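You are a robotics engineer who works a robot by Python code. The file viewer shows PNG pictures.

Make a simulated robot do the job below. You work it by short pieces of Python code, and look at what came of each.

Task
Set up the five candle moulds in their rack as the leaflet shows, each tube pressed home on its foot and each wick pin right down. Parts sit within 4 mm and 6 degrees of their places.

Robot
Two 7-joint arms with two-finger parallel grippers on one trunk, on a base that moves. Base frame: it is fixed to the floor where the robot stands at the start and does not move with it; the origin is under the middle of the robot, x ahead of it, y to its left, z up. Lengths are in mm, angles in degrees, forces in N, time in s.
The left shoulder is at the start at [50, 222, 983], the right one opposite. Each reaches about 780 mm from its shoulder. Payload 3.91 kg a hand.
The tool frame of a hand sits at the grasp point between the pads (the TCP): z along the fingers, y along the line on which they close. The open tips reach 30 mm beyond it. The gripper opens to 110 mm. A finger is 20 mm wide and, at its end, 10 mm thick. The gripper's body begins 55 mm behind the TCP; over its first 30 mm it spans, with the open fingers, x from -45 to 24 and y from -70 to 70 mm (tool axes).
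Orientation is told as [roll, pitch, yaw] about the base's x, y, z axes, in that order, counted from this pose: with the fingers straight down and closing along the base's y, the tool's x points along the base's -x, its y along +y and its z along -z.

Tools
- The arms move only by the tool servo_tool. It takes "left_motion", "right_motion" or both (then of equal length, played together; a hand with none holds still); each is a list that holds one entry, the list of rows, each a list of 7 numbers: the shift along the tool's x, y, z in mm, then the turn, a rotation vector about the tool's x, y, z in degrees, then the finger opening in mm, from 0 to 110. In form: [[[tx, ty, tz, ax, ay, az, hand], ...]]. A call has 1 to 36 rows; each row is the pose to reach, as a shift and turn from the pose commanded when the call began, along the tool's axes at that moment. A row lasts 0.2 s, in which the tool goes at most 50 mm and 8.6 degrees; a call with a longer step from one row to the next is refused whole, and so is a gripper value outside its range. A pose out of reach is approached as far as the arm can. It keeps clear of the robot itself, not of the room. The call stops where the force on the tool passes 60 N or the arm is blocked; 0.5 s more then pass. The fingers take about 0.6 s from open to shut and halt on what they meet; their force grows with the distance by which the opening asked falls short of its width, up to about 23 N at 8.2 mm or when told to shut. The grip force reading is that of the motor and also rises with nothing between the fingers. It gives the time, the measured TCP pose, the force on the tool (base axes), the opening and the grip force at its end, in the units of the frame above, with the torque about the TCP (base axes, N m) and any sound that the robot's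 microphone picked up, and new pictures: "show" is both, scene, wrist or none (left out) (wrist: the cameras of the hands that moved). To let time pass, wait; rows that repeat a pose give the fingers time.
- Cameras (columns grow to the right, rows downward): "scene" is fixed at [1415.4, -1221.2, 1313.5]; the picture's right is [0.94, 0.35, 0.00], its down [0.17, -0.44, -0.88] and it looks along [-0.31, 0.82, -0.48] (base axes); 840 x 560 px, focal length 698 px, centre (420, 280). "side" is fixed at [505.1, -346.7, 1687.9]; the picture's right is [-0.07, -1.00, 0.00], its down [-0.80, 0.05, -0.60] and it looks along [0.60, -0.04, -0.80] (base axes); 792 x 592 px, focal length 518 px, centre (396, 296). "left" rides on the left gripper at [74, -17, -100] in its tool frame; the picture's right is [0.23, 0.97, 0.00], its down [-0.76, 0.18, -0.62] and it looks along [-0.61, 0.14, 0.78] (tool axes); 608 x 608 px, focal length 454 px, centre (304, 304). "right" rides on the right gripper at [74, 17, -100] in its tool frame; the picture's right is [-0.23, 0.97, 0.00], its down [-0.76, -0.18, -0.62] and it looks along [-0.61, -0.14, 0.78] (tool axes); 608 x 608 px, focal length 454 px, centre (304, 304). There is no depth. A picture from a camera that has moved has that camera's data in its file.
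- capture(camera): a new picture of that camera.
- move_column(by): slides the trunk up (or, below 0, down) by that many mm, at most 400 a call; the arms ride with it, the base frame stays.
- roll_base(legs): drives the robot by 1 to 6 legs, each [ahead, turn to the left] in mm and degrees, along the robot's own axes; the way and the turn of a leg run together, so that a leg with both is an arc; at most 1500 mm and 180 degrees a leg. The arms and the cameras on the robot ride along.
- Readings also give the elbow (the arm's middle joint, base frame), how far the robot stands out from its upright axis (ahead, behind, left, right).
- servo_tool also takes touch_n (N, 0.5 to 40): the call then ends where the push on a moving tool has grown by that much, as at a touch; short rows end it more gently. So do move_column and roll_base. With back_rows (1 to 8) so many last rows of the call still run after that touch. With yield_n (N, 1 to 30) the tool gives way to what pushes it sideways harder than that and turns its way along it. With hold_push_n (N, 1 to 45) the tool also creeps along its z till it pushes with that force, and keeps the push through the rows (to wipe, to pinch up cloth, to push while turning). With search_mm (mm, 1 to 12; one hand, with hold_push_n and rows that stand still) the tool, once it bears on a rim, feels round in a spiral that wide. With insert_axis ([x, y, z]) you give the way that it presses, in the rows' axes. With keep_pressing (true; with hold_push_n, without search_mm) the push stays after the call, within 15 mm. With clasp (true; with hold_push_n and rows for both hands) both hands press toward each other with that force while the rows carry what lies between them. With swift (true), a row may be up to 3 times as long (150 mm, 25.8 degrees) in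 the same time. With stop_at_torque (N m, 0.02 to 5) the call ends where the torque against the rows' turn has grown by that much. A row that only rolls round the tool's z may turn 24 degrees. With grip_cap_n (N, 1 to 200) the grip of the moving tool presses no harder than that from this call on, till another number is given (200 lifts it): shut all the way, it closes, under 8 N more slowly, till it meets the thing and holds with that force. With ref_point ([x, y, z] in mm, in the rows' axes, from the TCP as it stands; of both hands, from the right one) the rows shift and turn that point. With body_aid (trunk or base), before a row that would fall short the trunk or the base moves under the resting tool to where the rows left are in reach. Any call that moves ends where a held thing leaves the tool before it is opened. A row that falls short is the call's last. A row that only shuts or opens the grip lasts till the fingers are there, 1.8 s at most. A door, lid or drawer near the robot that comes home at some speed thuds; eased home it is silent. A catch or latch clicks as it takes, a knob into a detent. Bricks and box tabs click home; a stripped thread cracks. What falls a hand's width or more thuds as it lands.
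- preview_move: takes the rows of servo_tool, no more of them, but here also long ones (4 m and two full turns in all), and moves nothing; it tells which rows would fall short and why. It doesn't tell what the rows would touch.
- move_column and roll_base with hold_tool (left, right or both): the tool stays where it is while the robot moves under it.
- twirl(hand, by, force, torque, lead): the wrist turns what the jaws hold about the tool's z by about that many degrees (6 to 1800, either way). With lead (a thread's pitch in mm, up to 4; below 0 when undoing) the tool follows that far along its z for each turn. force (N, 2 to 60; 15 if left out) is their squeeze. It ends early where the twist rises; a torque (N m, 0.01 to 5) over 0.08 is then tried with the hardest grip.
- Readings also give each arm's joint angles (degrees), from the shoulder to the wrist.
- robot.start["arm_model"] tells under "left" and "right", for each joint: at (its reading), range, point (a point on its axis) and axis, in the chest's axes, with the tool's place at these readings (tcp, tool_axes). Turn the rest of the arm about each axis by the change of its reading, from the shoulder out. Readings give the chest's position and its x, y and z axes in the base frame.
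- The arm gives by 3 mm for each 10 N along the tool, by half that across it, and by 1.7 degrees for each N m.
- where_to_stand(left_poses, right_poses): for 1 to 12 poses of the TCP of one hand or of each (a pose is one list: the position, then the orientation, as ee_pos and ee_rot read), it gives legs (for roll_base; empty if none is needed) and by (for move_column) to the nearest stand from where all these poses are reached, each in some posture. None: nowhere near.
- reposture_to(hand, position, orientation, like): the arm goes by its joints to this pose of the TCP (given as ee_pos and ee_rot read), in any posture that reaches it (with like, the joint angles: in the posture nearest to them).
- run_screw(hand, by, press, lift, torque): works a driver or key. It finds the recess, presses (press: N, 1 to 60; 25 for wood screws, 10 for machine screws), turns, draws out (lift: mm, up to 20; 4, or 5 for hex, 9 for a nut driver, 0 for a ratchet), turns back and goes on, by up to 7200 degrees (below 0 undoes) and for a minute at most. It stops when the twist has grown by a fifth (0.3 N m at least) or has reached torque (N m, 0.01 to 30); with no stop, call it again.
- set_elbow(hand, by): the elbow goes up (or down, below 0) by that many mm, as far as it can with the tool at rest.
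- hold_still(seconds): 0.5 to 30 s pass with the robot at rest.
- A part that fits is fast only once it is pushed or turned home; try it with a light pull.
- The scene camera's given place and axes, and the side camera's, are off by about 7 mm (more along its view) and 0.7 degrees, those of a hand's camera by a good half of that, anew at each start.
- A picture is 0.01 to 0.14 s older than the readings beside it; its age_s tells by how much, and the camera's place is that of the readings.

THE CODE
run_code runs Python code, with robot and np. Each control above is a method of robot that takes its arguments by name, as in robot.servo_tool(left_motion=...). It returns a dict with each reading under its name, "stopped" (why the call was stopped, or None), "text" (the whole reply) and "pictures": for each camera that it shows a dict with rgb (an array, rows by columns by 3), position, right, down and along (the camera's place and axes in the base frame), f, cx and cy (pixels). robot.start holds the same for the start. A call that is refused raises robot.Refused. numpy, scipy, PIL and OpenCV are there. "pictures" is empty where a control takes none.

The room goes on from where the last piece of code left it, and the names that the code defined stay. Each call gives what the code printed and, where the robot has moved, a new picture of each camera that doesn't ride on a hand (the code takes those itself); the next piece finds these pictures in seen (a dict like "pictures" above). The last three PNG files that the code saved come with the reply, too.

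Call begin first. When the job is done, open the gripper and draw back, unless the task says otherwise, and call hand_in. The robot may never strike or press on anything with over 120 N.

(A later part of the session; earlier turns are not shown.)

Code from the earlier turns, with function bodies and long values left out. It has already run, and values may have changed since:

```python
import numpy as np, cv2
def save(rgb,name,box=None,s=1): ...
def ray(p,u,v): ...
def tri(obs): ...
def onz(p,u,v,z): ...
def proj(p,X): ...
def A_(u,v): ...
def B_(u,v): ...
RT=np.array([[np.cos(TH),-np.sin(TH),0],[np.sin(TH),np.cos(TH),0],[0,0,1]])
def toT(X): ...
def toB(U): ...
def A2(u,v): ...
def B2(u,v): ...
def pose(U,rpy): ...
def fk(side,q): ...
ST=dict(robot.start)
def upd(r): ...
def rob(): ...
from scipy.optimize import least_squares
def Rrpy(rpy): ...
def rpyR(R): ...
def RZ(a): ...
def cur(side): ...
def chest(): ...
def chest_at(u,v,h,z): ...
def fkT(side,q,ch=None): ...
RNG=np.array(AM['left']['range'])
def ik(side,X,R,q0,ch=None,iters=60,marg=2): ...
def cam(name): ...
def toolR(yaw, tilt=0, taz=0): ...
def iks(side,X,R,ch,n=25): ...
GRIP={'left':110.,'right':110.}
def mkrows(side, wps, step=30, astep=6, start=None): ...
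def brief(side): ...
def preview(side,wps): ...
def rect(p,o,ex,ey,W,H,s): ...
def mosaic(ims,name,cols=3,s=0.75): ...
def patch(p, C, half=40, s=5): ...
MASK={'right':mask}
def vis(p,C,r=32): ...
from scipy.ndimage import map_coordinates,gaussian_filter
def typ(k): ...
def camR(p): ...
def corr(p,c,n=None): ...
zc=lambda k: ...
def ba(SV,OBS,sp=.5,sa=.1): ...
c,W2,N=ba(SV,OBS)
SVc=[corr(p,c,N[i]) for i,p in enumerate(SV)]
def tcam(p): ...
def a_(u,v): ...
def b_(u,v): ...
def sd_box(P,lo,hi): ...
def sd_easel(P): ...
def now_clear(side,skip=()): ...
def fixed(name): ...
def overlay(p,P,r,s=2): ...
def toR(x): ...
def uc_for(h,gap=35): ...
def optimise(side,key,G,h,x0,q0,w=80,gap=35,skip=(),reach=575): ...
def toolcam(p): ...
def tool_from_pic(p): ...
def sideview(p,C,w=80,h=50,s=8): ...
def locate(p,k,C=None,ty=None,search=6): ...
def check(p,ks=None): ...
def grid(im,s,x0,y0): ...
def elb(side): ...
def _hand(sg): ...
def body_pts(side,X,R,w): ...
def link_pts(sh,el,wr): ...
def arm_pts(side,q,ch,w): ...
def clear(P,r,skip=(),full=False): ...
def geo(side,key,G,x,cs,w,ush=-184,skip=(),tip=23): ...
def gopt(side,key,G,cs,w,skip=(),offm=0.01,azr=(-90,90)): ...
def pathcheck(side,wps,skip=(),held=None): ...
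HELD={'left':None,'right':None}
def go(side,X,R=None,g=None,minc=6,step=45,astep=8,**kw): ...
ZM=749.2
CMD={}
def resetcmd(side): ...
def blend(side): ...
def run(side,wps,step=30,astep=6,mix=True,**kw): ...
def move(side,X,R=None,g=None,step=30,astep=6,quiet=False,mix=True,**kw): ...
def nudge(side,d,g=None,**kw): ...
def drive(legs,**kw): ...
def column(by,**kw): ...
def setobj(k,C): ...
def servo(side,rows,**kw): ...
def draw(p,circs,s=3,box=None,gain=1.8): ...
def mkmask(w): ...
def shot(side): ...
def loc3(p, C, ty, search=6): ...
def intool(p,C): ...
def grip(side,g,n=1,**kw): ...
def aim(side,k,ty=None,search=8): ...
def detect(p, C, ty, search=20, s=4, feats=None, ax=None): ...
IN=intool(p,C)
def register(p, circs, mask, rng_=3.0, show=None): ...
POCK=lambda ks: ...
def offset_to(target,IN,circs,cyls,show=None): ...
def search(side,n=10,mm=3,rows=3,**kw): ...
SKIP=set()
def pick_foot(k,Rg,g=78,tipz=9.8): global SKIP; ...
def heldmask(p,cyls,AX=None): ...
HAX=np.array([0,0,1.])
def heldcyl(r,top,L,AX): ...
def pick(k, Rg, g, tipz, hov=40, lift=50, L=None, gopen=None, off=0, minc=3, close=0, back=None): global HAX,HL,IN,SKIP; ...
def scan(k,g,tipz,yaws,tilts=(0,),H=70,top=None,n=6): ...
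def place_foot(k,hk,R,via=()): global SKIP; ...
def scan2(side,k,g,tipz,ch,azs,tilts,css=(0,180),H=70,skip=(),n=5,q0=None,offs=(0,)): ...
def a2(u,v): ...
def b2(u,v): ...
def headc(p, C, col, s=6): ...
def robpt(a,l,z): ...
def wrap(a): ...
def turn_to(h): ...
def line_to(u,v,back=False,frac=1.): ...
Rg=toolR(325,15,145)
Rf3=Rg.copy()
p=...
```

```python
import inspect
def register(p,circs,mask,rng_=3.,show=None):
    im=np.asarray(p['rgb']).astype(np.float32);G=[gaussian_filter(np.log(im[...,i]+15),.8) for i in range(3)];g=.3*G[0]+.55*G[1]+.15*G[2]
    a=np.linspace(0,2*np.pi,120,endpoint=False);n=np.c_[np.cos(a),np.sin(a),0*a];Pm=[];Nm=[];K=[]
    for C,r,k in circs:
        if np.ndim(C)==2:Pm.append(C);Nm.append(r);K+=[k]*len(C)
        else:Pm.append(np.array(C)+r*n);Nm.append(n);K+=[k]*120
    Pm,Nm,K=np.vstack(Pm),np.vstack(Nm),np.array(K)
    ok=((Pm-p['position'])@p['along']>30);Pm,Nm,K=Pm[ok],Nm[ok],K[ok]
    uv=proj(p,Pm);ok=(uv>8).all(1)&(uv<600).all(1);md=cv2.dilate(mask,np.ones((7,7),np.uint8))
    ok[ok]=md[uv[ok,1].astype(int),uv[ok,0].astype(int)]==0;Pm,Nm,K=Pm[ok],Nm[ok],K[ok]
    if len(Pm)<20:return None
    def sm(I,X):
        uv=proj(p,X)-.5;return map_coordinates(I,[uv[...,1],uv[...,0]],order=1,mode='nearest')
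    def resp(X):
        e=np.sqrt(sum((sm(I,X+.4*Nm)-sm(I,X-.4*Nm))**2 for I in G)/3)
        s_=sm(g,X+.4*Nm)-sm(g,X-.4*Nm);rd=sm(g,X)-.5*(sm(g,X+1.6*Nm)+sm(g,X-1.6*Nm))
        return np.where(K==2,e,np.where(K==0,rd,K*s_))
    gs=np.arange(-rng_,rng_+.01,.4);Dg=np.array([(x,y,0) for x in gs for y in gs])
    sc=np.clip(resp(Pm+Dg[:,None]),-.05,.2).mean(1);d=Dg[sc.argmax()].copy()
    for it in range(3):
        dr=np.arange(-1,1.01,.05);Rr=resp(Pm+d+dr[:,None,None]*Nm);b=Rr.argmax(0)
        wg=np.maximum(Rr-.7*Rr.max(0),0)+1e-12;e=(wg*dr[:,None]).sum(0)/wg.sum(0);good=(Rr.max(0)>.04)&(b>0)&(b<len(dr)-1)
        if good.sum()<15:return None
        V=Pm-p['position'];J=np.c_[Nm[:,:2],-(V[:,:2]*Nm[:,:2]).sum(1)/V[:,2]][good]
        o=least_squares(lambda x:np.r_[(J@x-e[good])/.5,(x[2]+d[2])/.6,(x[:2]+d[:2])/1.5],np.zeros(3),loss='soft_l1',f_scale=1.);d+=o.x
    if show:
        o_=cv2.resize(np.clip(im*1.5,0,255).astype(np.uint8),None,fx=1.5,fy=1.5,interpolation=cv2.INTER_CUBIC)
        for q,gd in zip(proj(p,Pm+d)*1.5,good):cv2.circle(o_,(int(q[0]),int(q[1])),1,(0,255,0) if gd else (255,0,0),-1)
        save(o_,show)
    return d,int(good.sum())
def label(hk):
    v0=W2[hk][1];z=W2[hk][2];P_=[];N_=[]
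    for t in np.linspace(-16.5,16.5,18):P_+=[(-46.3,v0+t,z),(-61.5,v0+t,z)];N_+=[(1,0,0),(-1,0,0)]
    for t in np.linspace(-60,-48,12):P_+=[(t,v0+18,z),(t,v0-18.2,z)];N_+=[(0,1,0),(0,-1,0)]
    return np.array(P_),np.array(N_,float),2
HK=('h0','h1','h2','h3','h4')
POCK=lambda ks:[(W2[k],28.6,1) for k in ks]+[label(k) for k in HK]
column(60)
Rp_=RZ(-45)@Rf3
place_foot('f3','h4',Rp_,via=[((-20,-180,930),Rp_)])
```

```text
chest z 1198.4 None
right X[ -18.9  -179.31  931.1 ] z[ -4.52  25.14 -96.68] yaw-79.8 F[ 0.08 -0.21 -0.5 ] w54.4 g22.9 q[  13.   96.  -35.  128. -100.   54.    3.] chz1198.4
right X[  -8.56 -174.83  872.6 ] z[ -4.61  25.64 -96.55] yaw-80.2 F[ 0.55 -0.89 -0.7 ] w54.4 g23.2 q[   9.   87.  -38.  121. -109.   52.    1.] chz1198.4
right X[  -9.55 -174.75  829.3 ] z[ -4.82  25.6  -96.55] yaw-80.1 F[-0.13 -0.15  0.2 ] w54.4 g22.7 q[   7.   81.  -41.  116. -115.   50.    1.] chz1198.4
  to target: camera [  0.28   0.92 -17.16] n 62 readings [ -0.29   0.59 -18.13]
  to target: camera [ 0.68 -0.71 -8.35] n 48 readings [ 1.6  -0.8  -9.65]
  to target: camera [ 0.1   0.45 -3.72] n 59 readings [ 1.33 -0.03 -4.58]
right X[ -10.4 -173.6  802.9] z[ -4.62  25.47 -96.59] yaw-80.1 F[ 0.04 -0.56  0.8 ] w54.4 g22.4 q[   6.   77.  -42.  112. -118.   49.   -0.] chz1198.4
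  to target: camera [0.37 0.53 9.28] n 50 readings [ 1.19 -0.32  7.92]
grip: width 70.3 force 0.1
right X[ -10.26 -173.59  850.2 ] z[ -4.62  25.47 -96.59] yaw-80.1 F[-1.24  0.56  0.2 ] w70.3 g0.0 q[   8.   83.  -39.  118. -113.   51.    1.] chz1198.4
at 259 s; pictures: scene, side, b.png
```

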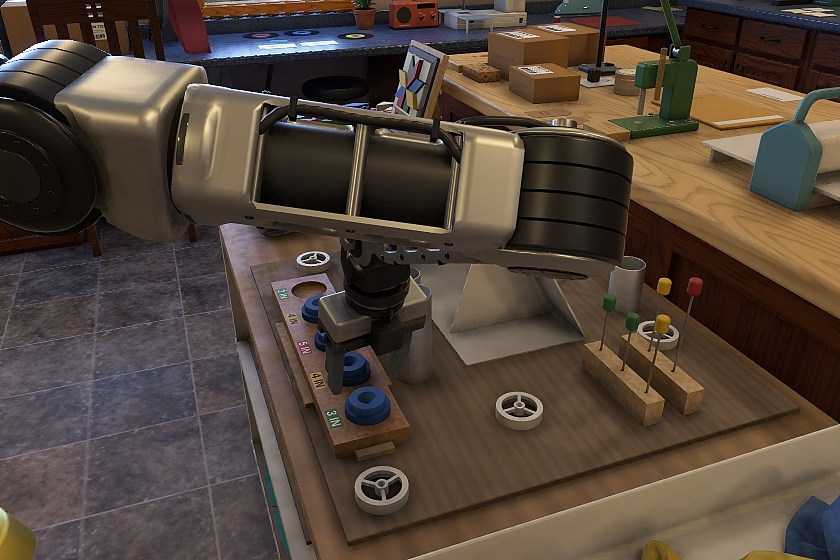

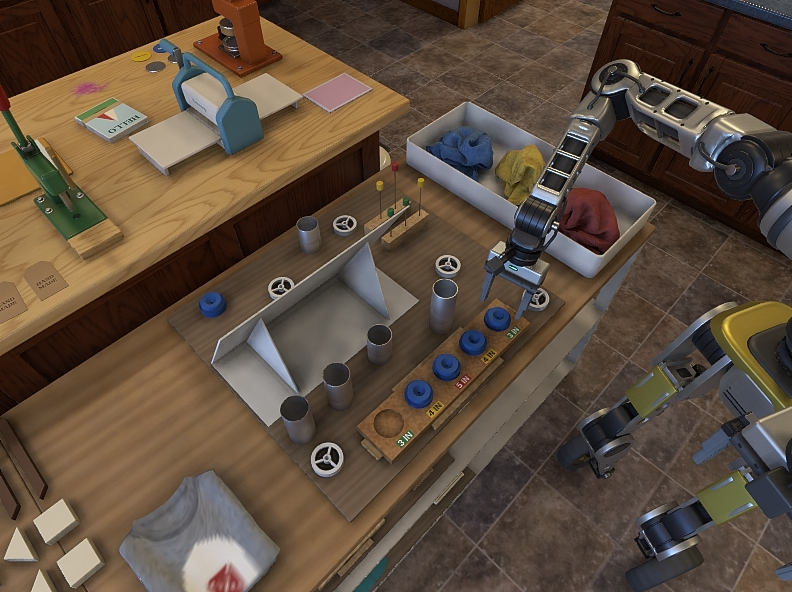

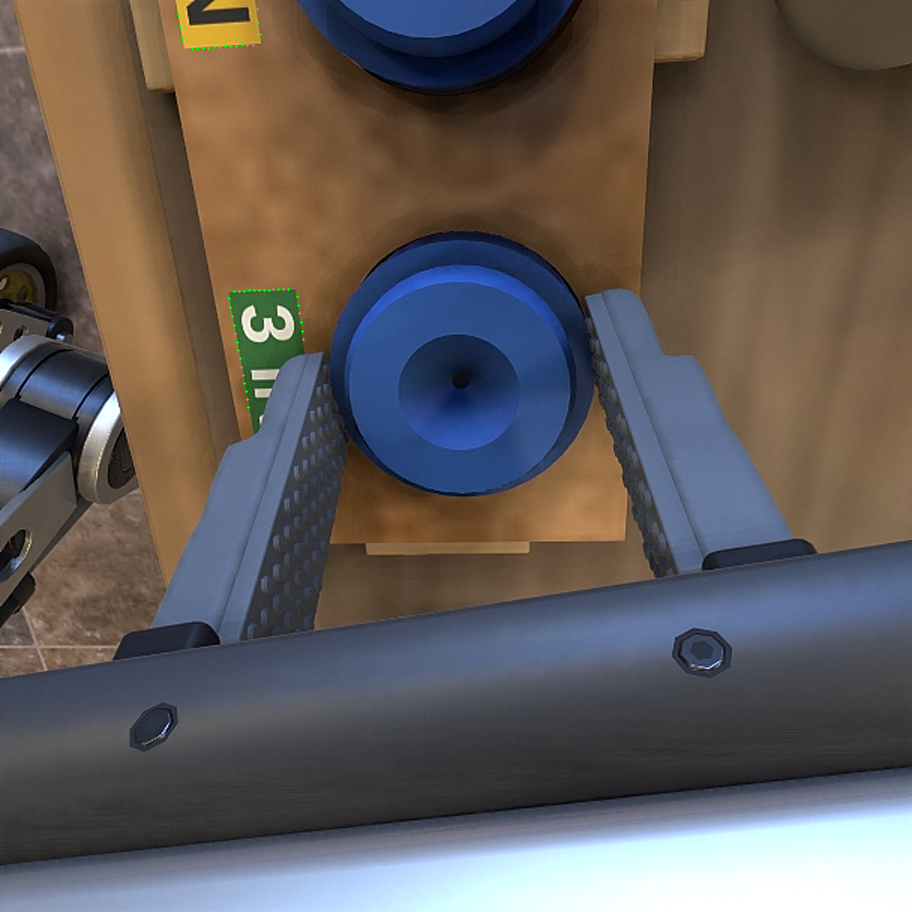

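```python
go('right',(-30,-190,1000),toolR(-70),g=90)
def sols(side,X,R,ch,w,skip,n=40):
    out=[]
    for q in iks(side,X,R,ch,n):
        d,k,e=clear(*arm_pts(side,q,ch,w),skip);m=np.minimum(q-RNG[:,0],RNG[:,1]-q)[[0,1,2,4,5,6]].min()
        out.append((round(d),k,round(e),round(m),np.round(q),np.round(fkT(side,q,ch)[2][3])))
    out.sort(key=lambda o:-min(o[0],45)-.2*o[3]);return out
G=np.r_[W2['f4'][:2],ZM+14]
for side,h,v in(('right',77,460),('right',90,400),('left',-77,460)):
    for az,tl,z in((-55,45,980),(-60,48,950)):
        R=toolR(az+180,tl,az);X=G-24*R[:,2];ch=chest_at(-411,v,h,z);print(side,h,az,tl,z)
        for o in sols(side,X,R,ch,76,('f4',))[:3]:print('   ',*o)
```

```text
right X[ -31.4  -191.22 1001.  ] z[   0.    0. -100.] yaw-69.9 F[0.05 0.36 0.9 ] w90.2 g0.0 q[ 26.  84. -26. 130. -94.  94.  -2.] chz1198.4
right 77 -55 45 980
    42 easel 42 37 [ 74.  70. 110.  33.  60.  45.  42.] [113. 471. 951.]
    41 easel 41 40 [ 65.  69. 107.  33.  73.  48.  40.] [112. 470. 937.]
    41 easel 41 40 [ 64.  69. 107.  33.  74.  48.  40.] [112. 470. 936.]
right 77 -60 48 950
    46 easel 46 52 [59. 69. 95. 30. 83. 56. 48.] [111. 466. 903.]
    49 easel 49 45 [ 76.  70. 102.  30.  58.  50.  50.] [114. 471. 926.]
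    49 easel 49 45 [ 74.  70. 102.  30.  61.  51.  50.] [114. 471. 924.]
right 90 -55 45 980
    36 easel 36 51 [119.  87.  96.  29.  22.  42.  53.] [109. 447. 976.]
    36 easel 36 42 [106.  87. 105.  29.  26.  42.  53.] [109. 449. 974.]
    36 easel 36 40 [130.  87.  87.  29.  19.  41.  54.] [110. 446. 978.]
right 90 -60 48 950
    44 easel 44 35 [ 87.  86. 112.  25.  33.  49.  58.] [109. 453. 942.]
    44 easel 44 29 [ 79.  86. 118.  25.  36.  49.  57.] [109. 453. 940.]
    44 easel 44 25 [ 71.  85. 122.  25.  41.  50.  56.] [109. 454. 937.]
left -77 -55 45 980
    42 easel 42 67 [ 48.  80. -50.  32. -65.  46. -41.] [113. 471. 946.]
    42 easel 42 66 [ 56.  81. -62.  32. -59.  45. -42.] [114. 471. 952.]
    39 easel 39 64 [ 34.  76. -17.  32. -85.  51. -39.] [110. 468. 926.]
left -77 -60 48 950
    49 easel 49 65 [ 61.  82. -63.  30. -55.  49. -51.] [114. 472. 929.]
    49 easel 49 65 [ 72.  82. -81.  30. -48.  48. -52.] [114. 471. 935.]
    49 easel 49 65 [ 61.  82. -63.  30. -55.  49. -51.] [114. 472. 929.]
at 260 s; pictures: scene, side
```

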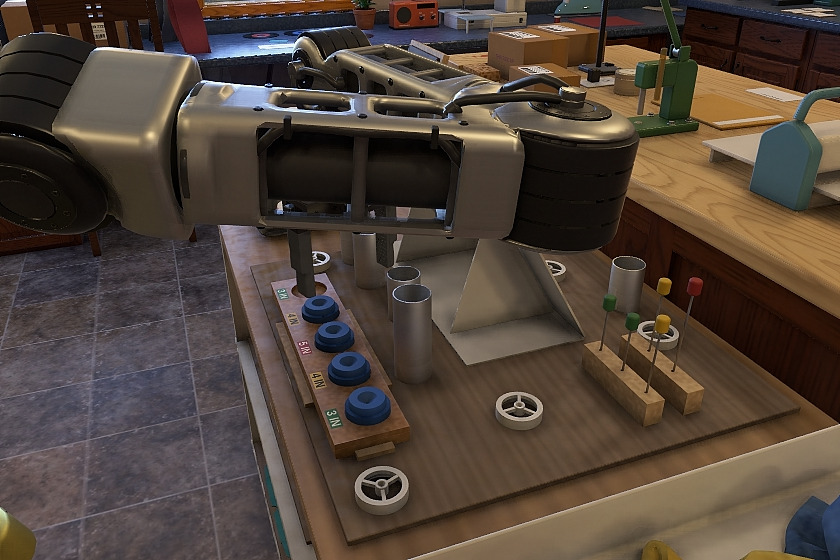

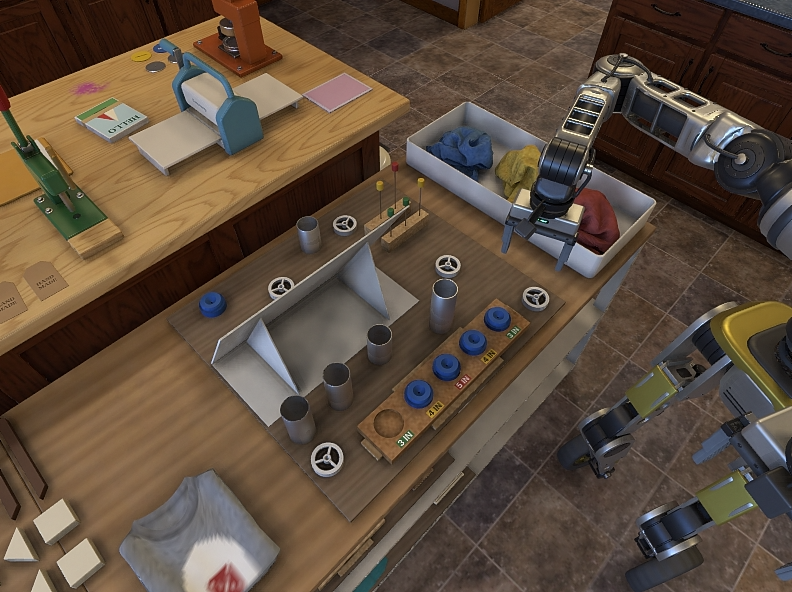

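```python
def turn_to(h):
    for _ in range(2):
        d=wrap(h-rob()[2])
        if abs(d)>.7:drive([(0,d)])
go('right',robpt(380,-230,1110),toolR(-60))
print(elb('right'),now_clear('right'))
line_to(-414,460,frac=.6);print(now_clear('right'))
line_to(-413,460);turn_to(77)
print(brief('right'),elb('right'),now_clear('right'))
```

```text
right X[ -98.97  -82.32 1109.4 ] z[   0.48   -0.13 -100.  ] yaw-60.0 F[0.3 0.8 1.1] w90.2 g0.0 q[ 78.  53. -56. 116. -85. 116.   7.] chz1202.5
[  41.21 -300.29 1171.6 ] clear 228 (t3) easel 230
robot [-468.17 -326.74   86.4 ] centre to edge 355 None
robot [-439.81  141.38   86.1 ] centre to edge 327 None
clear 161 (easel) easel 161
robot [-433.53  140.64   84.8 ] centre to edge 321 None
robot [-407.37  463.66   84.9 ] centre to edge 294 None
robot [-410.48  464.67   77.2 ] centre to edge 297 None
right X[ -98.36  779.54 1109.6 ] z[   0.14    0.36 -100.  ] yaw-48.1 F[ 0.08 -0.07 -1.1 ] w90.2 g0.1 q[ 78.  53. -55. 116. -85. 116.   7.] chz1202.8 [  84.54  592.17 1175.9 ] clear 266 (easel) easel 266
at 270 s; pictures: scene, side
```

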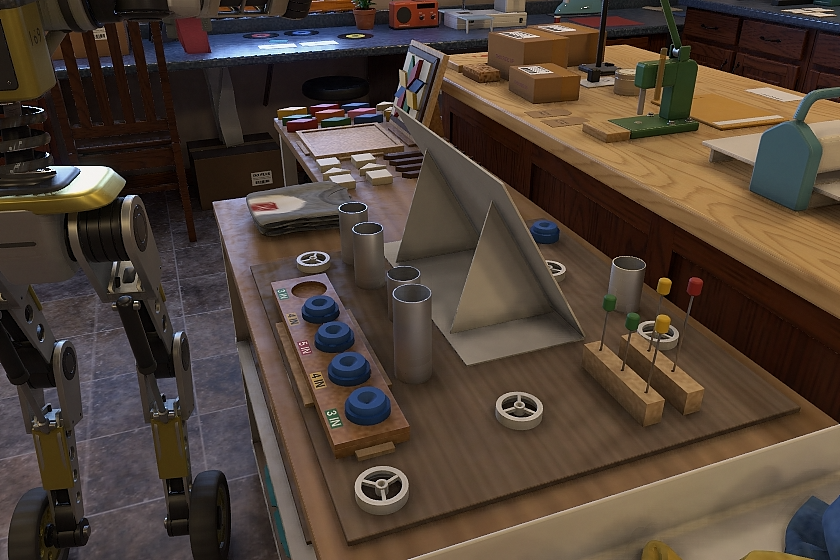

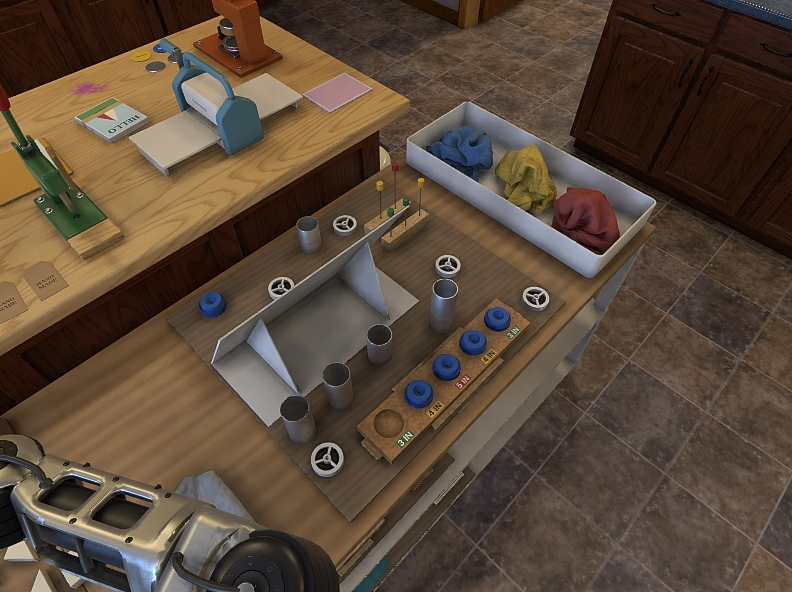

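```python
R4=toolR(-60+180,48,-60);G4=np.r_[W2['f4'][:2],ZM+14];X4=G4-24*R4[:,2]
def jpath(side,q1,n=30):
    q0=np.array(ST[side+'_joint angles']);b=(1e9,);zs=[]
    for t in np.linspace(0,1,n):
        q=q0+(q1-q0)*t;P_,r_=arm_pts(side,q,chest(),GRIP[side]);d,k,_=clear(P_,r_);b=min(b,(round(d),k,t));zs.append(fkT(side,q)[0])
    return b,np.min(zs,0),np.max(zs,0)
def reposture(side,X,R,like):
    rpy=rpyR(RT@R)
    r=upd(robot.reposture_to(hand=side,position=list(map(float,toB(X))),orientation=list(map(float,rpy)),like=list(map(float,like))))
    resetcmd(side);print(r['stopped'],brief(side),elb(side),now_clear(side))
Xs=np.array([330,430,1130.])
q1,e=ik('right',Xs,R4,[90,55,100,70,60,50,50]);print(q1,e,fkT('right',q1)[2][3],jpath('right',q1))
```

```text
[96.63 22.2  84.   86.78 58.32 52.17 35.64] 0.04863758453644127 [   6.6   690.05 1235.92] ((146, 'easel', np.float64(1.0)), array([-188.52,  324.96, 1110.42]), array([ 329.96,  782.82, 1493.61]))
at 270 s; pictures: none, as the robot has not moved
```

```python
reposture('right',Xs,R4,q1)
go('right',X4+[-15,25,290],R4,g=90,step=25)
print(elb('right'),now_clear('right'))
p=shot('right');check(p);save(p['rgb'],'a.png',s=1.3)
```

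```text
Traceback (most recent call last):
  File "code64", line 2, in <module>
    reposture('right',Xs,R4,q1)
    ~~~~~~~~~^^^^^^^^^^^^^^^^^^
  File "code63", line 10, in reposture
    r=upd(robot.reposture_to(hand=side,position=list(map(float,toB(X))),orientation=list(map(float,rpy)),like=list(map(float,like))))
          ~~~~~~~~~~~~~~~~~~^^^^^^^^^^^^^^^^^^^^^^^^^^^^^^^^^^^^^^^^^^^^^^^^^^^^^^^^^^^^^^^^^^^^^^^^^^^^^^^^^^^^^^^^^^^^^^^^^^^^^^^^
Refused: it found no way there; nothing moved
at 270 s; pictures: scene, side
```

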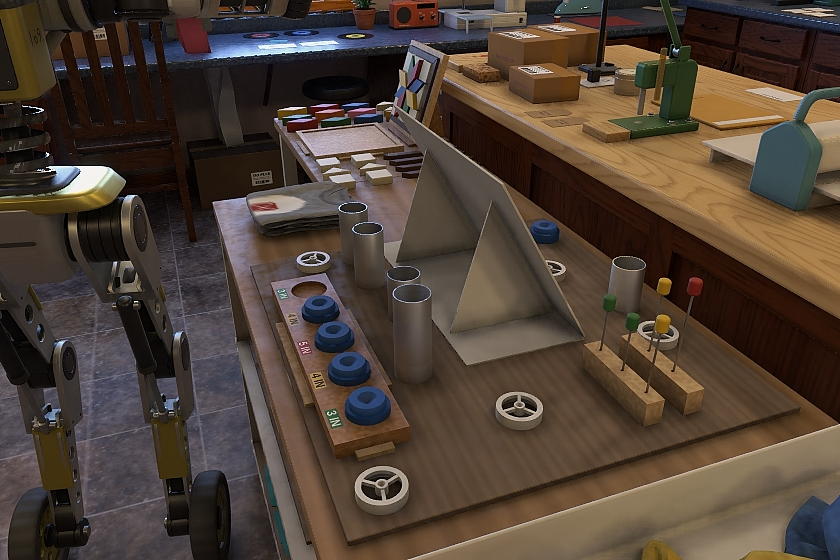

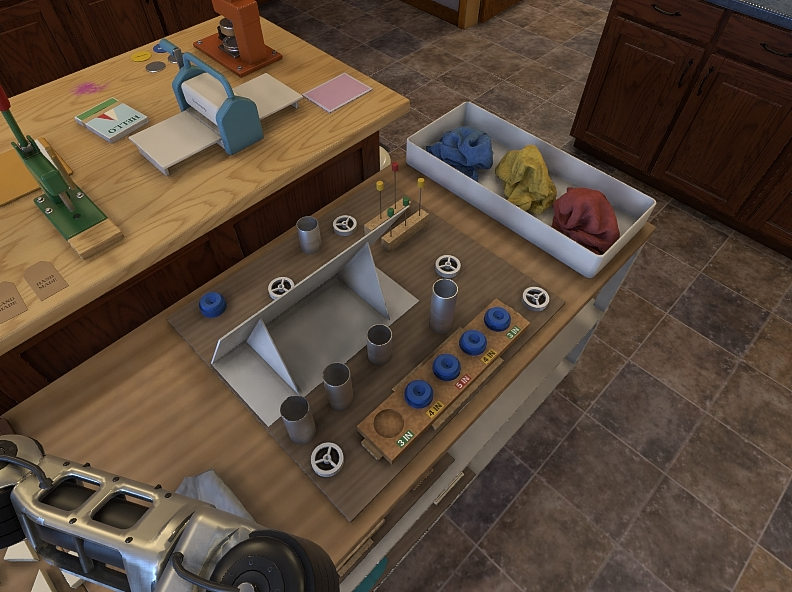

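```python
go('right',(150,600,1130),toolR(-120))
go('right',(330,430,1120),toolR(-190,15,-30))
Xs=X4+[-10,0,330]
go('right',Xs,R4,step=30)
print(elb('right'),now_clear('right'))
q1,e=ik('right',Xs,R4,[76,70,102,30,58,50,50]);print(q1,e,fkT('right',q1)[2][3],jpath('right',q1))
```

```text
right X[ 149.76  599.46 1131.6 ] z[  -0.65   -0.43 -100.  ] yaw-120.1 F[-0.26  0.76 -0.1 ] w90.2 g0.1 q[ 75. 106. -55. 107. -79. 108.  21.] chz1199.9
right X[ 331.88  429.97 1120.3 ] z[ 22.95 -12.99 -96.46] yaw170.6 F[0.62 0.25 0.1 ] w90.2 g0.0 q[ 62. 120. -63.  78. -92.  90.  48.] chz1203.4
right X[ 442.52  250.17 1111.6 ] z[ 37.35 -64.25 -66.91] yaw119.9 F[ 0.16 -0.27 -0.4 ] w90.2 g0.1 q[  52.  109.  -74.   42. -114.   72.   80.] chz1203.0
[  87.22  337.85 1253.4 ] clear 137 (benchstuff) easel 188
[96.16 65.82 81.36 40.5  62.72 53.58 38.97] 0.010949750480407075 [ 115.    497.84 1217.18] ((121, 'benchstuff', np.float64(0.10344827586206896)), array([ 309.55,  153.05, 1097.95]), array([ 461.89,  622.08, 1570.73]))
at 277 s; pictures: scene, side
```

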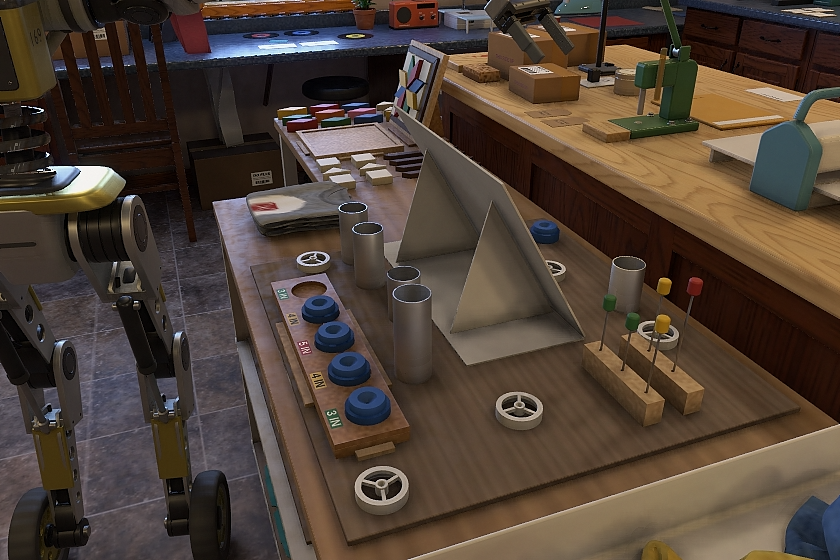

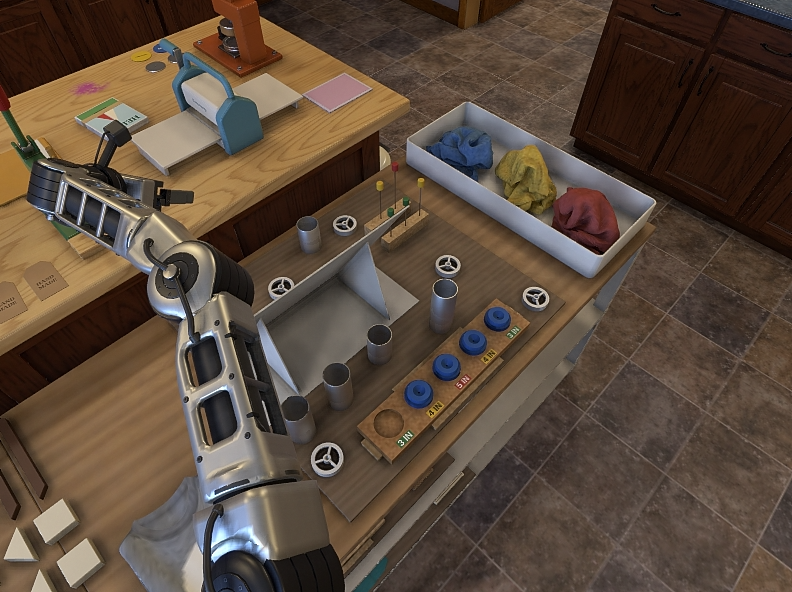

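```python
def joint_to(side,q1,n):
    q0=np.array(ST[side+'_joint angles'])
    b=jpath(side,np.array(q1,float));print(b);assert b[0][0]>60
    for t in np.arange(1,n+1)/n:
        q=q0+(np.array(q1)-q0)*t;X,R,_,_=fkT(side,q);reposture(side,X,R,q)
QN=np.array(ST['right_joint angles'])
joint_to('right',q1,5)
```

```text
((121, 'benchstuff', np.float64(0.10344827586206896)), array([ 309.55,  153.05, 1097.95]), array([ 461.89,  622.08, 1570.73]))
None right X[ 454.83  535.41 1169.7 ] z[ 44.41  51.28 -73.47] yaw129.0 F[-0.52  0.32  1.  ] w90.2 g0.0 q[ 59. 101. -43.  42. -77.  68.  72.] chz1202.2 [ 100.04  366.   1238.4 ] clear 155 (benchstuff) easel 174
None right X[ 378.23  607.6  1433.3 ] z[12.44 93.92 32.01] yaw-175.5 F[-0.13 -0.15 -0.3 ] w90.2 g0.1 q[ 78.  92. -22.  42. -41.  64.  63.] chz1204.3 [ 108.96  392.   1223.7 ] clear 166 (easel) easel 166
None right X[ 312.6   377.11 1570.2 ] z[-18.     1.22  98.36] yaw-135.9 F[-0.15  1.2  -1.5 ] w90.2 g0.1 q[81. 83. 17. 41. -8. 61. 56.] chz1201.9 [ 114.03  424.06 1219.  ] clear 170 (easel) easel 170
None right X[ 350.47  162.55 1389.1 ] z[ -3.24 -94.1   33.68] yaw-145.6 F[-0.42 -0.03 -0.6 ] w90.2 g0.1 q[85. 74. 53. 42. 27. 57. 48.] chz1206.1 [ 117.96  461.79 1214.3 ] clear 184 (easel) easel 184
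None right X[ 446.17  250.68 1112.2 ] z[ 37.5  -64.16 -66.91] yaw119.9 F[-0.39  0.61  0.6 ] w90.2 g0.0 q[98. 66. 82. 41. 61. 53. 39.] chz1205.7 [ 114.24  500.66 1225.5 ] clear 134 (benchstuff) easel 202
at 286 s; pictures: scene, side
```

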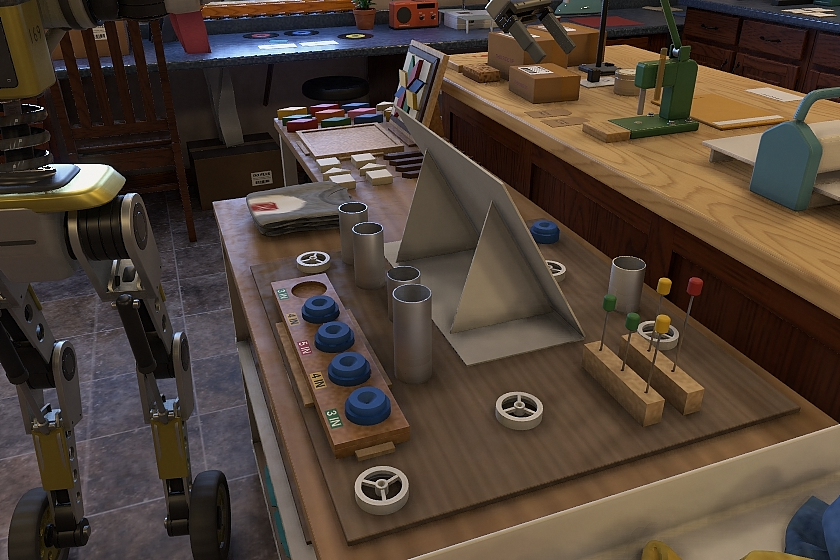

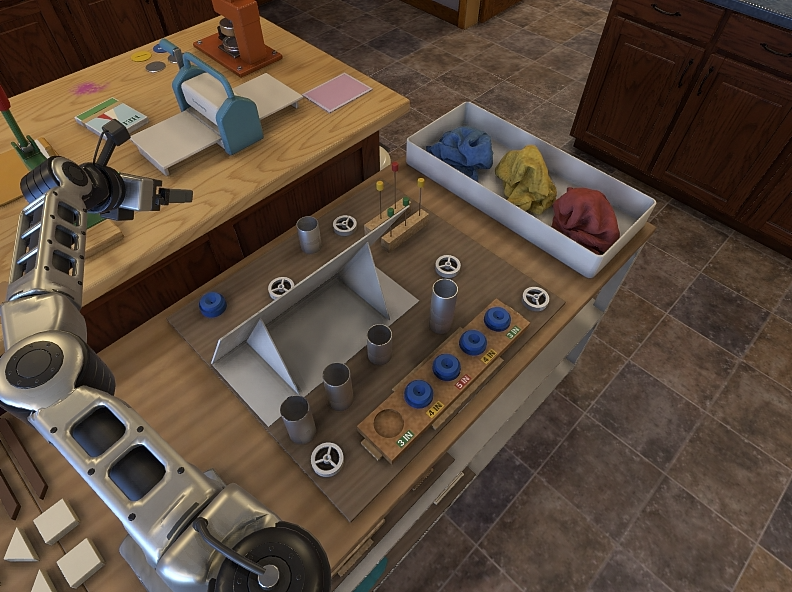

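```python
def colcheck(dz,skip=()):
    c,Rc=chest();b=(1e9,)
    for t in np.linspace(0,1,12):
        P_,r_=arm_pts('right',ST['right_joint angles'],(c+[0,0,dz*t],Rc),GRIP['right'])
        if HELD['right'] is not None:
            X,R=cur('right');P_=np.vstack([P_,HELD['right'][0]@R.T+X+[0,0,dz*t]]);r_=np.r_[r_,HELD['right'][1]]
        d,k,e=clear(P_,r_,skip);b=min(b,(round(d,1),k,round(e,1)))
    return b
b=colcheck(-250);print(b)
assert b[0]>30
column(-150);print(now_clear('right'));column(-100);print(brief('right'),elb('right'),now_clear('right'))
p=shot('right');check(p);save(p['rgb'],'a.png',s=1.3)
```

```text
(np.float64(42.4), 'bench', np.float64(75.3))
chest z 1056.0 None
clear 58 (bench) easel 96
chest z 957.2 None
right X[445.9  251.73 861.7 ] z[ 37.35 -64.25 -66.91] yaw119.9 F[-0.66  0.31  0.3 ] w90.2 g0.0 q[97. 66. 82. 40. 62. 53. 39.] chz957.2 [115.5  497.55 970.7 ] clear 42 (bench) easel 71
    f4 off [ 0.38 -0.45] r [12.04 21.92] 0.9
    sp4 off [-0.24 -1.48] r [22.46 29.36] 0.85
at 290 s; pictures: scene, side, a.png
```

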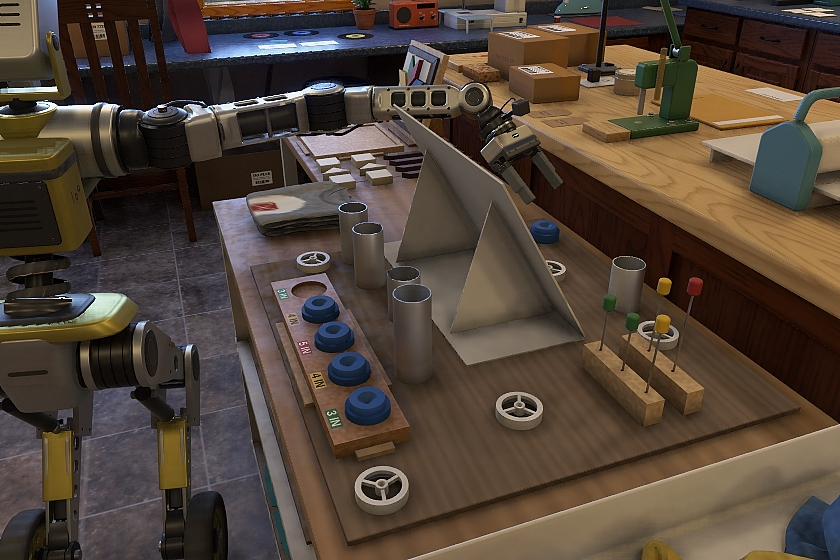

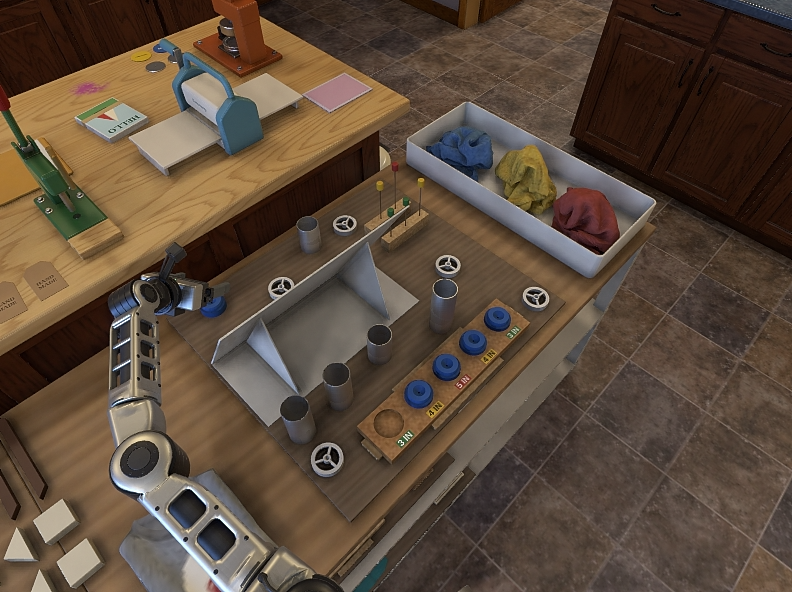

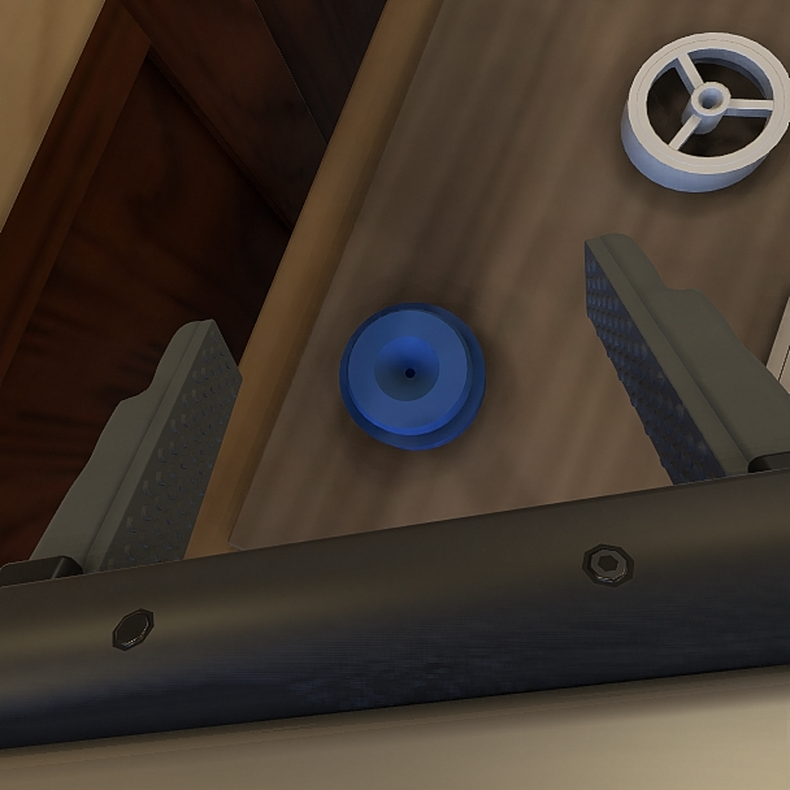

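```python
column(-30)
pick('f4',R4,76,ZM+9,hov=25,lift=40,minc=20)
print(elb('right'),now_clear('right'))
```

```text
chest z 927.3 None
right X[454.5  253.47 825.4 ] z[ 37.35 -64.25 -66.91] yaw119.9 F[-0.17  0.41  0.3 ] w86.4 g0.0 q[94. 68. 82. 35. 62. 55. 43.] chz927.3
   f4 seen off map by [ 0.71 -0.14] r [11.98 21.86] q 0.9
right X[455.59 251.98 807.9 ] z[ 37.2  -64.34 -66.91] yaw119.9 F[-0.12 -0.29 -0.7 ] w76.1 g0.1 q[90. 69. 87. 34. 61. 53. 44.] chz927.3
   f4 seen off map by [ 1.03 -1.79] r [12.07 22.03] q 0.91
right X[453.93 253.58 779.  ] z[ 37.16 -64.36 -66.91] yaw120.0 F[-0.08  0.07  0.4 ] w76.1 g0.1 q[84. 68. 95. 35. 59. 50. 46.] chz927.3
grip: width 54.8 force 23.0
right X[454.99 251.31 819.3 ] z[ 37.21 -64.19 -67.04] yaw120.1 F[ 0.28 -1.05 -1.  ] w54.8 g22.9 q[93. 69. 84. 34. 62. 55. 43.] chz927.2
in tool [11.69 -0.39 16.06] q 0.77 expected [11.87  0.04 15.33]
[114.79 482.84 930.7 ] clear 59 (bench) easel 59
at 297 s; pictures: scene, side, a.png
```

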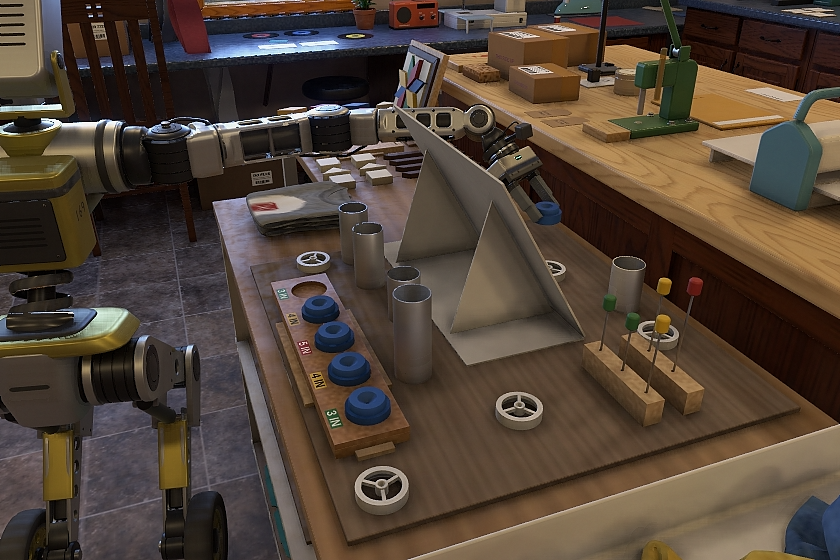

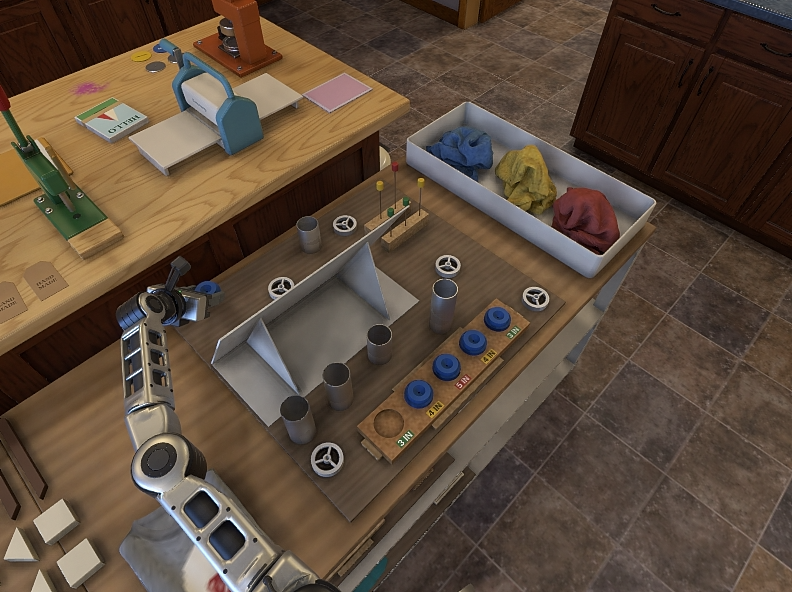

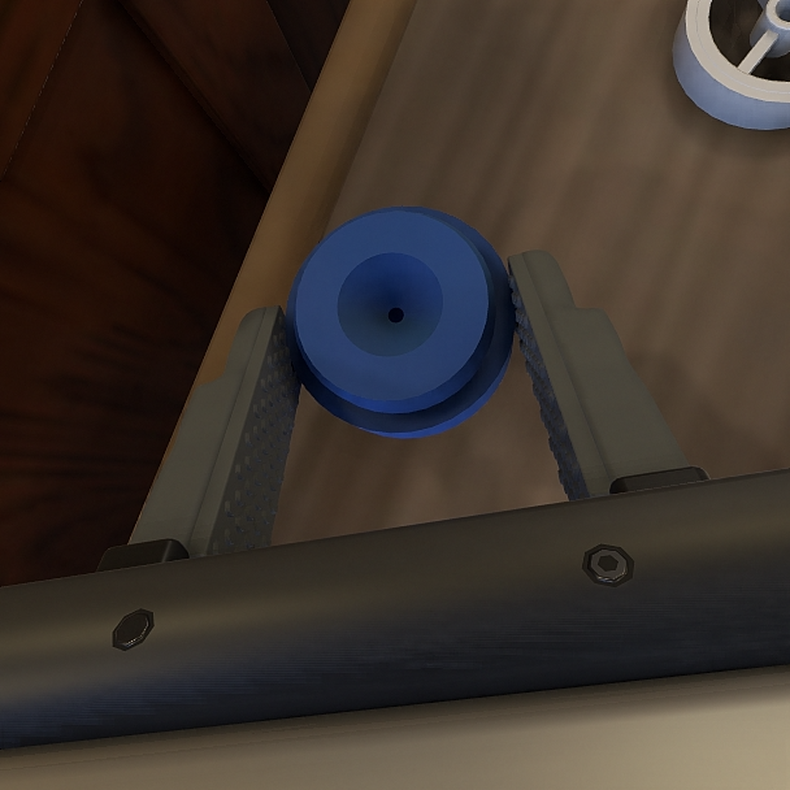

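```python
def setdown(k,xy,R,zs=ZM,gopen=76,rise=40):
    global SKIP
    BOT=IN+HAX*HL;X=np.r_[xy,zs]-R@BOT
    go('right',X+[0,0,25],R,step=25);go('right',X+[0,0,5],R,step=6)
    r=move('right',X+[0,0,-9],R,step=1.2,touch_n=4,mix=False)
    if not r['stopped']:raise RuntimeError('no touch')
    Xc,Rc=cur('right');C=Xc+Rc@IN;print('top at',C)
    grip('right',gopen);HELD['right']=None
    nudge('right',(0,0,rise),step=12);setobj(k,C)
column(70)
go('right',(400,380,880),RZ(15)@R4,step=25);print(elb('right'),now_clear('right'))
setdown('f4',(300,425),RZ(25)@R4,zs=ZM-4)
print(elb('right'),now_clear('right'))
p=shot('right');save(p['rgb'],'a.png',s=1.3);print(loc3(p,W2['f4'],'f'))
```

```text
chest z 993.6 None
right X[399.24 380.72 880.5 ] z[ 52.13 -52.8  -67.04] yaw134.9 F[ 0.14  0.01 -0.8 ] w54.8 g22.6 q[101.  36.  92.  78.  68.  37.  15.] chz993.6
[  58.85  637.74 1036.3 ] clear 76 (easel) easel 76
right X[282.01 436.61 801.4 ] z[ 60.77 -42.77 -66.91] yaw145.0 F[ 1.15 -0.21  0.2 ] w54.8 g22.6 q[103.  17. 109. 113. 119.  21. -41.] chz993.6
right X[284.15 435.26 779.9 ] z[ 61.07 -42.55 -66.78] yaw145.0 F[-0.12 -0.29 -1.6 ] w54.8 g22.6 q[ 98.  17. 111. 111. 123.  22. -41.] chz993.6
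  !! stopped in row 12 (right hand): the force on the tool changed by as much as was asked; the commanded pose now  {}
right X[284.19 435.76 770.7 ] z[ 61.07 -42.55 -66.78] yaw145.0 F[-0.35 -1.16  0.1 ] w54.8 g23.0 q[ 96.  18. 112. 110. 126.  22. -41.] chz999.6
top at [300.61 424.77 768.68]
grip: width 75.7 force 0.1
right X[284.44 436.2  810.2 ] z[ 60.75 -42.59 -67.04] yaw145.1 F[ 0.64 -0.03 -0.4 ] w75.7 g0.0 q[103.  17. 108. 112. 117.  21. -39.] chz999.6
[ -18.8   703.14 1058.4 ] clear 20 (f4) easel 68
(array([299.39, 424.48, 767.9 ]), np.float64(0.9236111111111112))
at 307 s; pictures: scene, side, a.png
```

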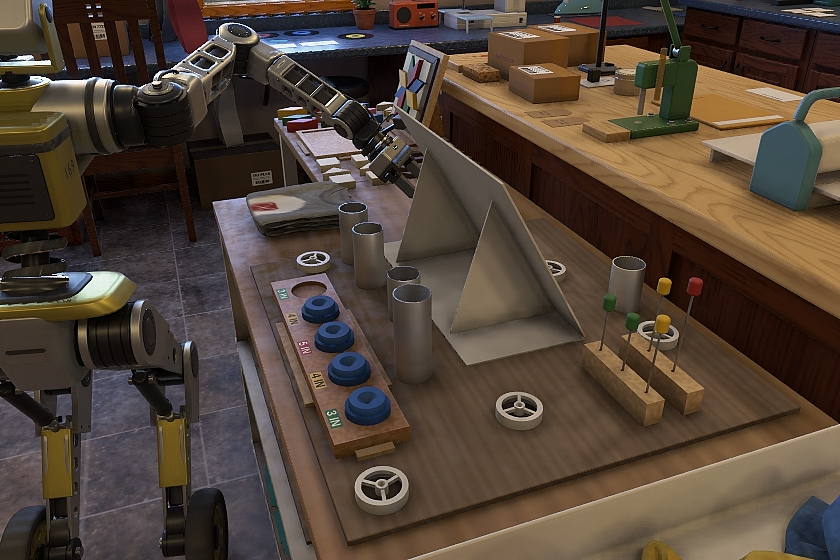

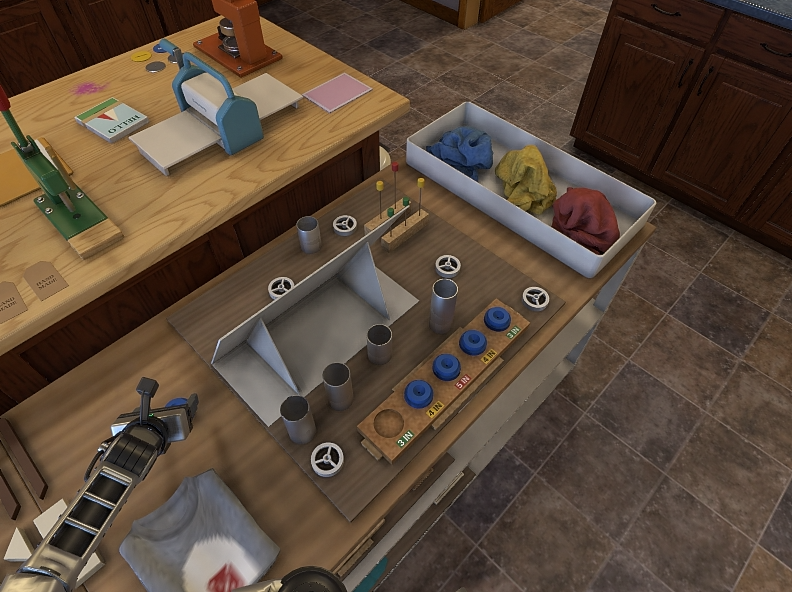

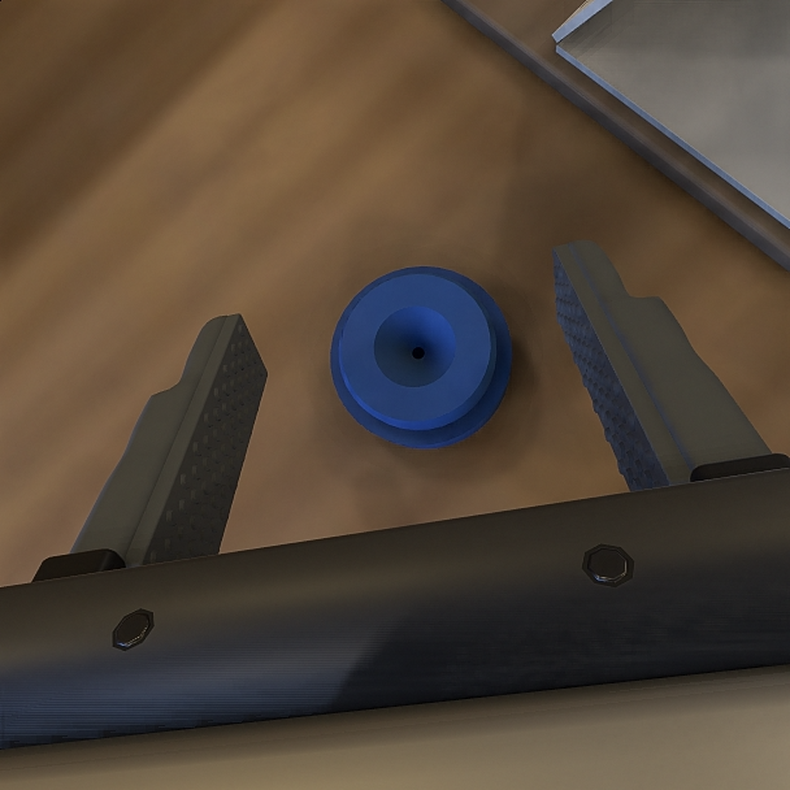

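```python
setobj('f4',(299.8,424.6,768.2));ZT=740.0
column(90)
go('right',(300,435,900),toolR(160),g=86);print(elb('right'),now_clear('right'))
pick('f4',toolR(160),76,ZT+9.8)
go('right',(200,440,930),toolR(140))
go('right',(20,390,950),toolR(110));print(elb('right'),now_clear('right'))
print(pathcheck('right',[((-15,170,930),toolR(90),55),((-10,160,800),toolR(90),70)],held=None))
```

```text
chest z 1091.2 None
right X[300.51 434.16 901.3 ] z[   0.04   -0.39 -100.  ] yaw160.0 F[ 0.43 -0.11  0.4 ] w85.5 g0.0 q[121.  43.  98.  78.  60.  68. -17.] chz1088.7
[  71.47  585.82 1191.2 ] clear 58 (easel) easel 58
right X[298.92 425.7  838.  ] z[   0.27   -0.28 -100.  ] yaw160.0 F[-0.4   0.75 -0.4 ] w85.5 g0.0 q[115.  49. 107.  76.  62.  60. -18.] chz1088.7
   f4 seen off map by [-0.47  0.71] r [12.08 22.09] q 0.81
right X[301.11 424.7  807.9 ] z[   0.21   -0.45 -100.  ] yaw159.9 F[-0.05 -0.36 -0.5 ] w75.7 g0.0 q[112.  51. 113.  75.  62.  57. -18.] chz1088.7
   f4 seen off map by [0.12 1.17] r [12.09 22.01] q 0.88
right X[300.47 424.74 780.  ] z[   0.27   -0.28 -100.  ] yaw159.9 F[0.24 0.72 0.1 ] w75.7 g0.1 q[108.  54. 118.  72.  62.  54. -17.] chz1088.7
grip: width 54.8 force 23.3
right X[298.49 425.67 828.4 ] z[   0.49   -0.18 -100.  ] yaw159.9 F[-0.2  -0.23 -0.4 ] w54.8 g22.9 q[115.  49. 109.  76.  62.  59. -18.] chz1088.7
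in tool [ 0.98 -0.47 11.35] q 0.91 expected [-0.03  0.   10.5 ]
right X[199.91 439.66 928.7 ] z[   0.45    0.53 -100.  ] yaw139.9 F[ 0.92 -0.01 -1.3 ] w54.8 g23.1 q[124.  27.  92. 107.  65.  65. -11.] chz1088.7
right X[ 24.41 392.42 951.7 ] z[  -0.01    0.55 -100.  ] yaw109.8 F[ 0.03 -0.42 -0.2 ] w54.8 g22.4 q[128.  17.  75. 144.  65.  63. -13.] chz1090.0
[ -28.62  645.28 1265.8 ] clear 120 (t0) easel 124
((np.float64(26.5), 't1', array([-10., 160., 800.])), np.float64(0.012307917050776185))
at 320 s; pictures: scene, side, a.png
```

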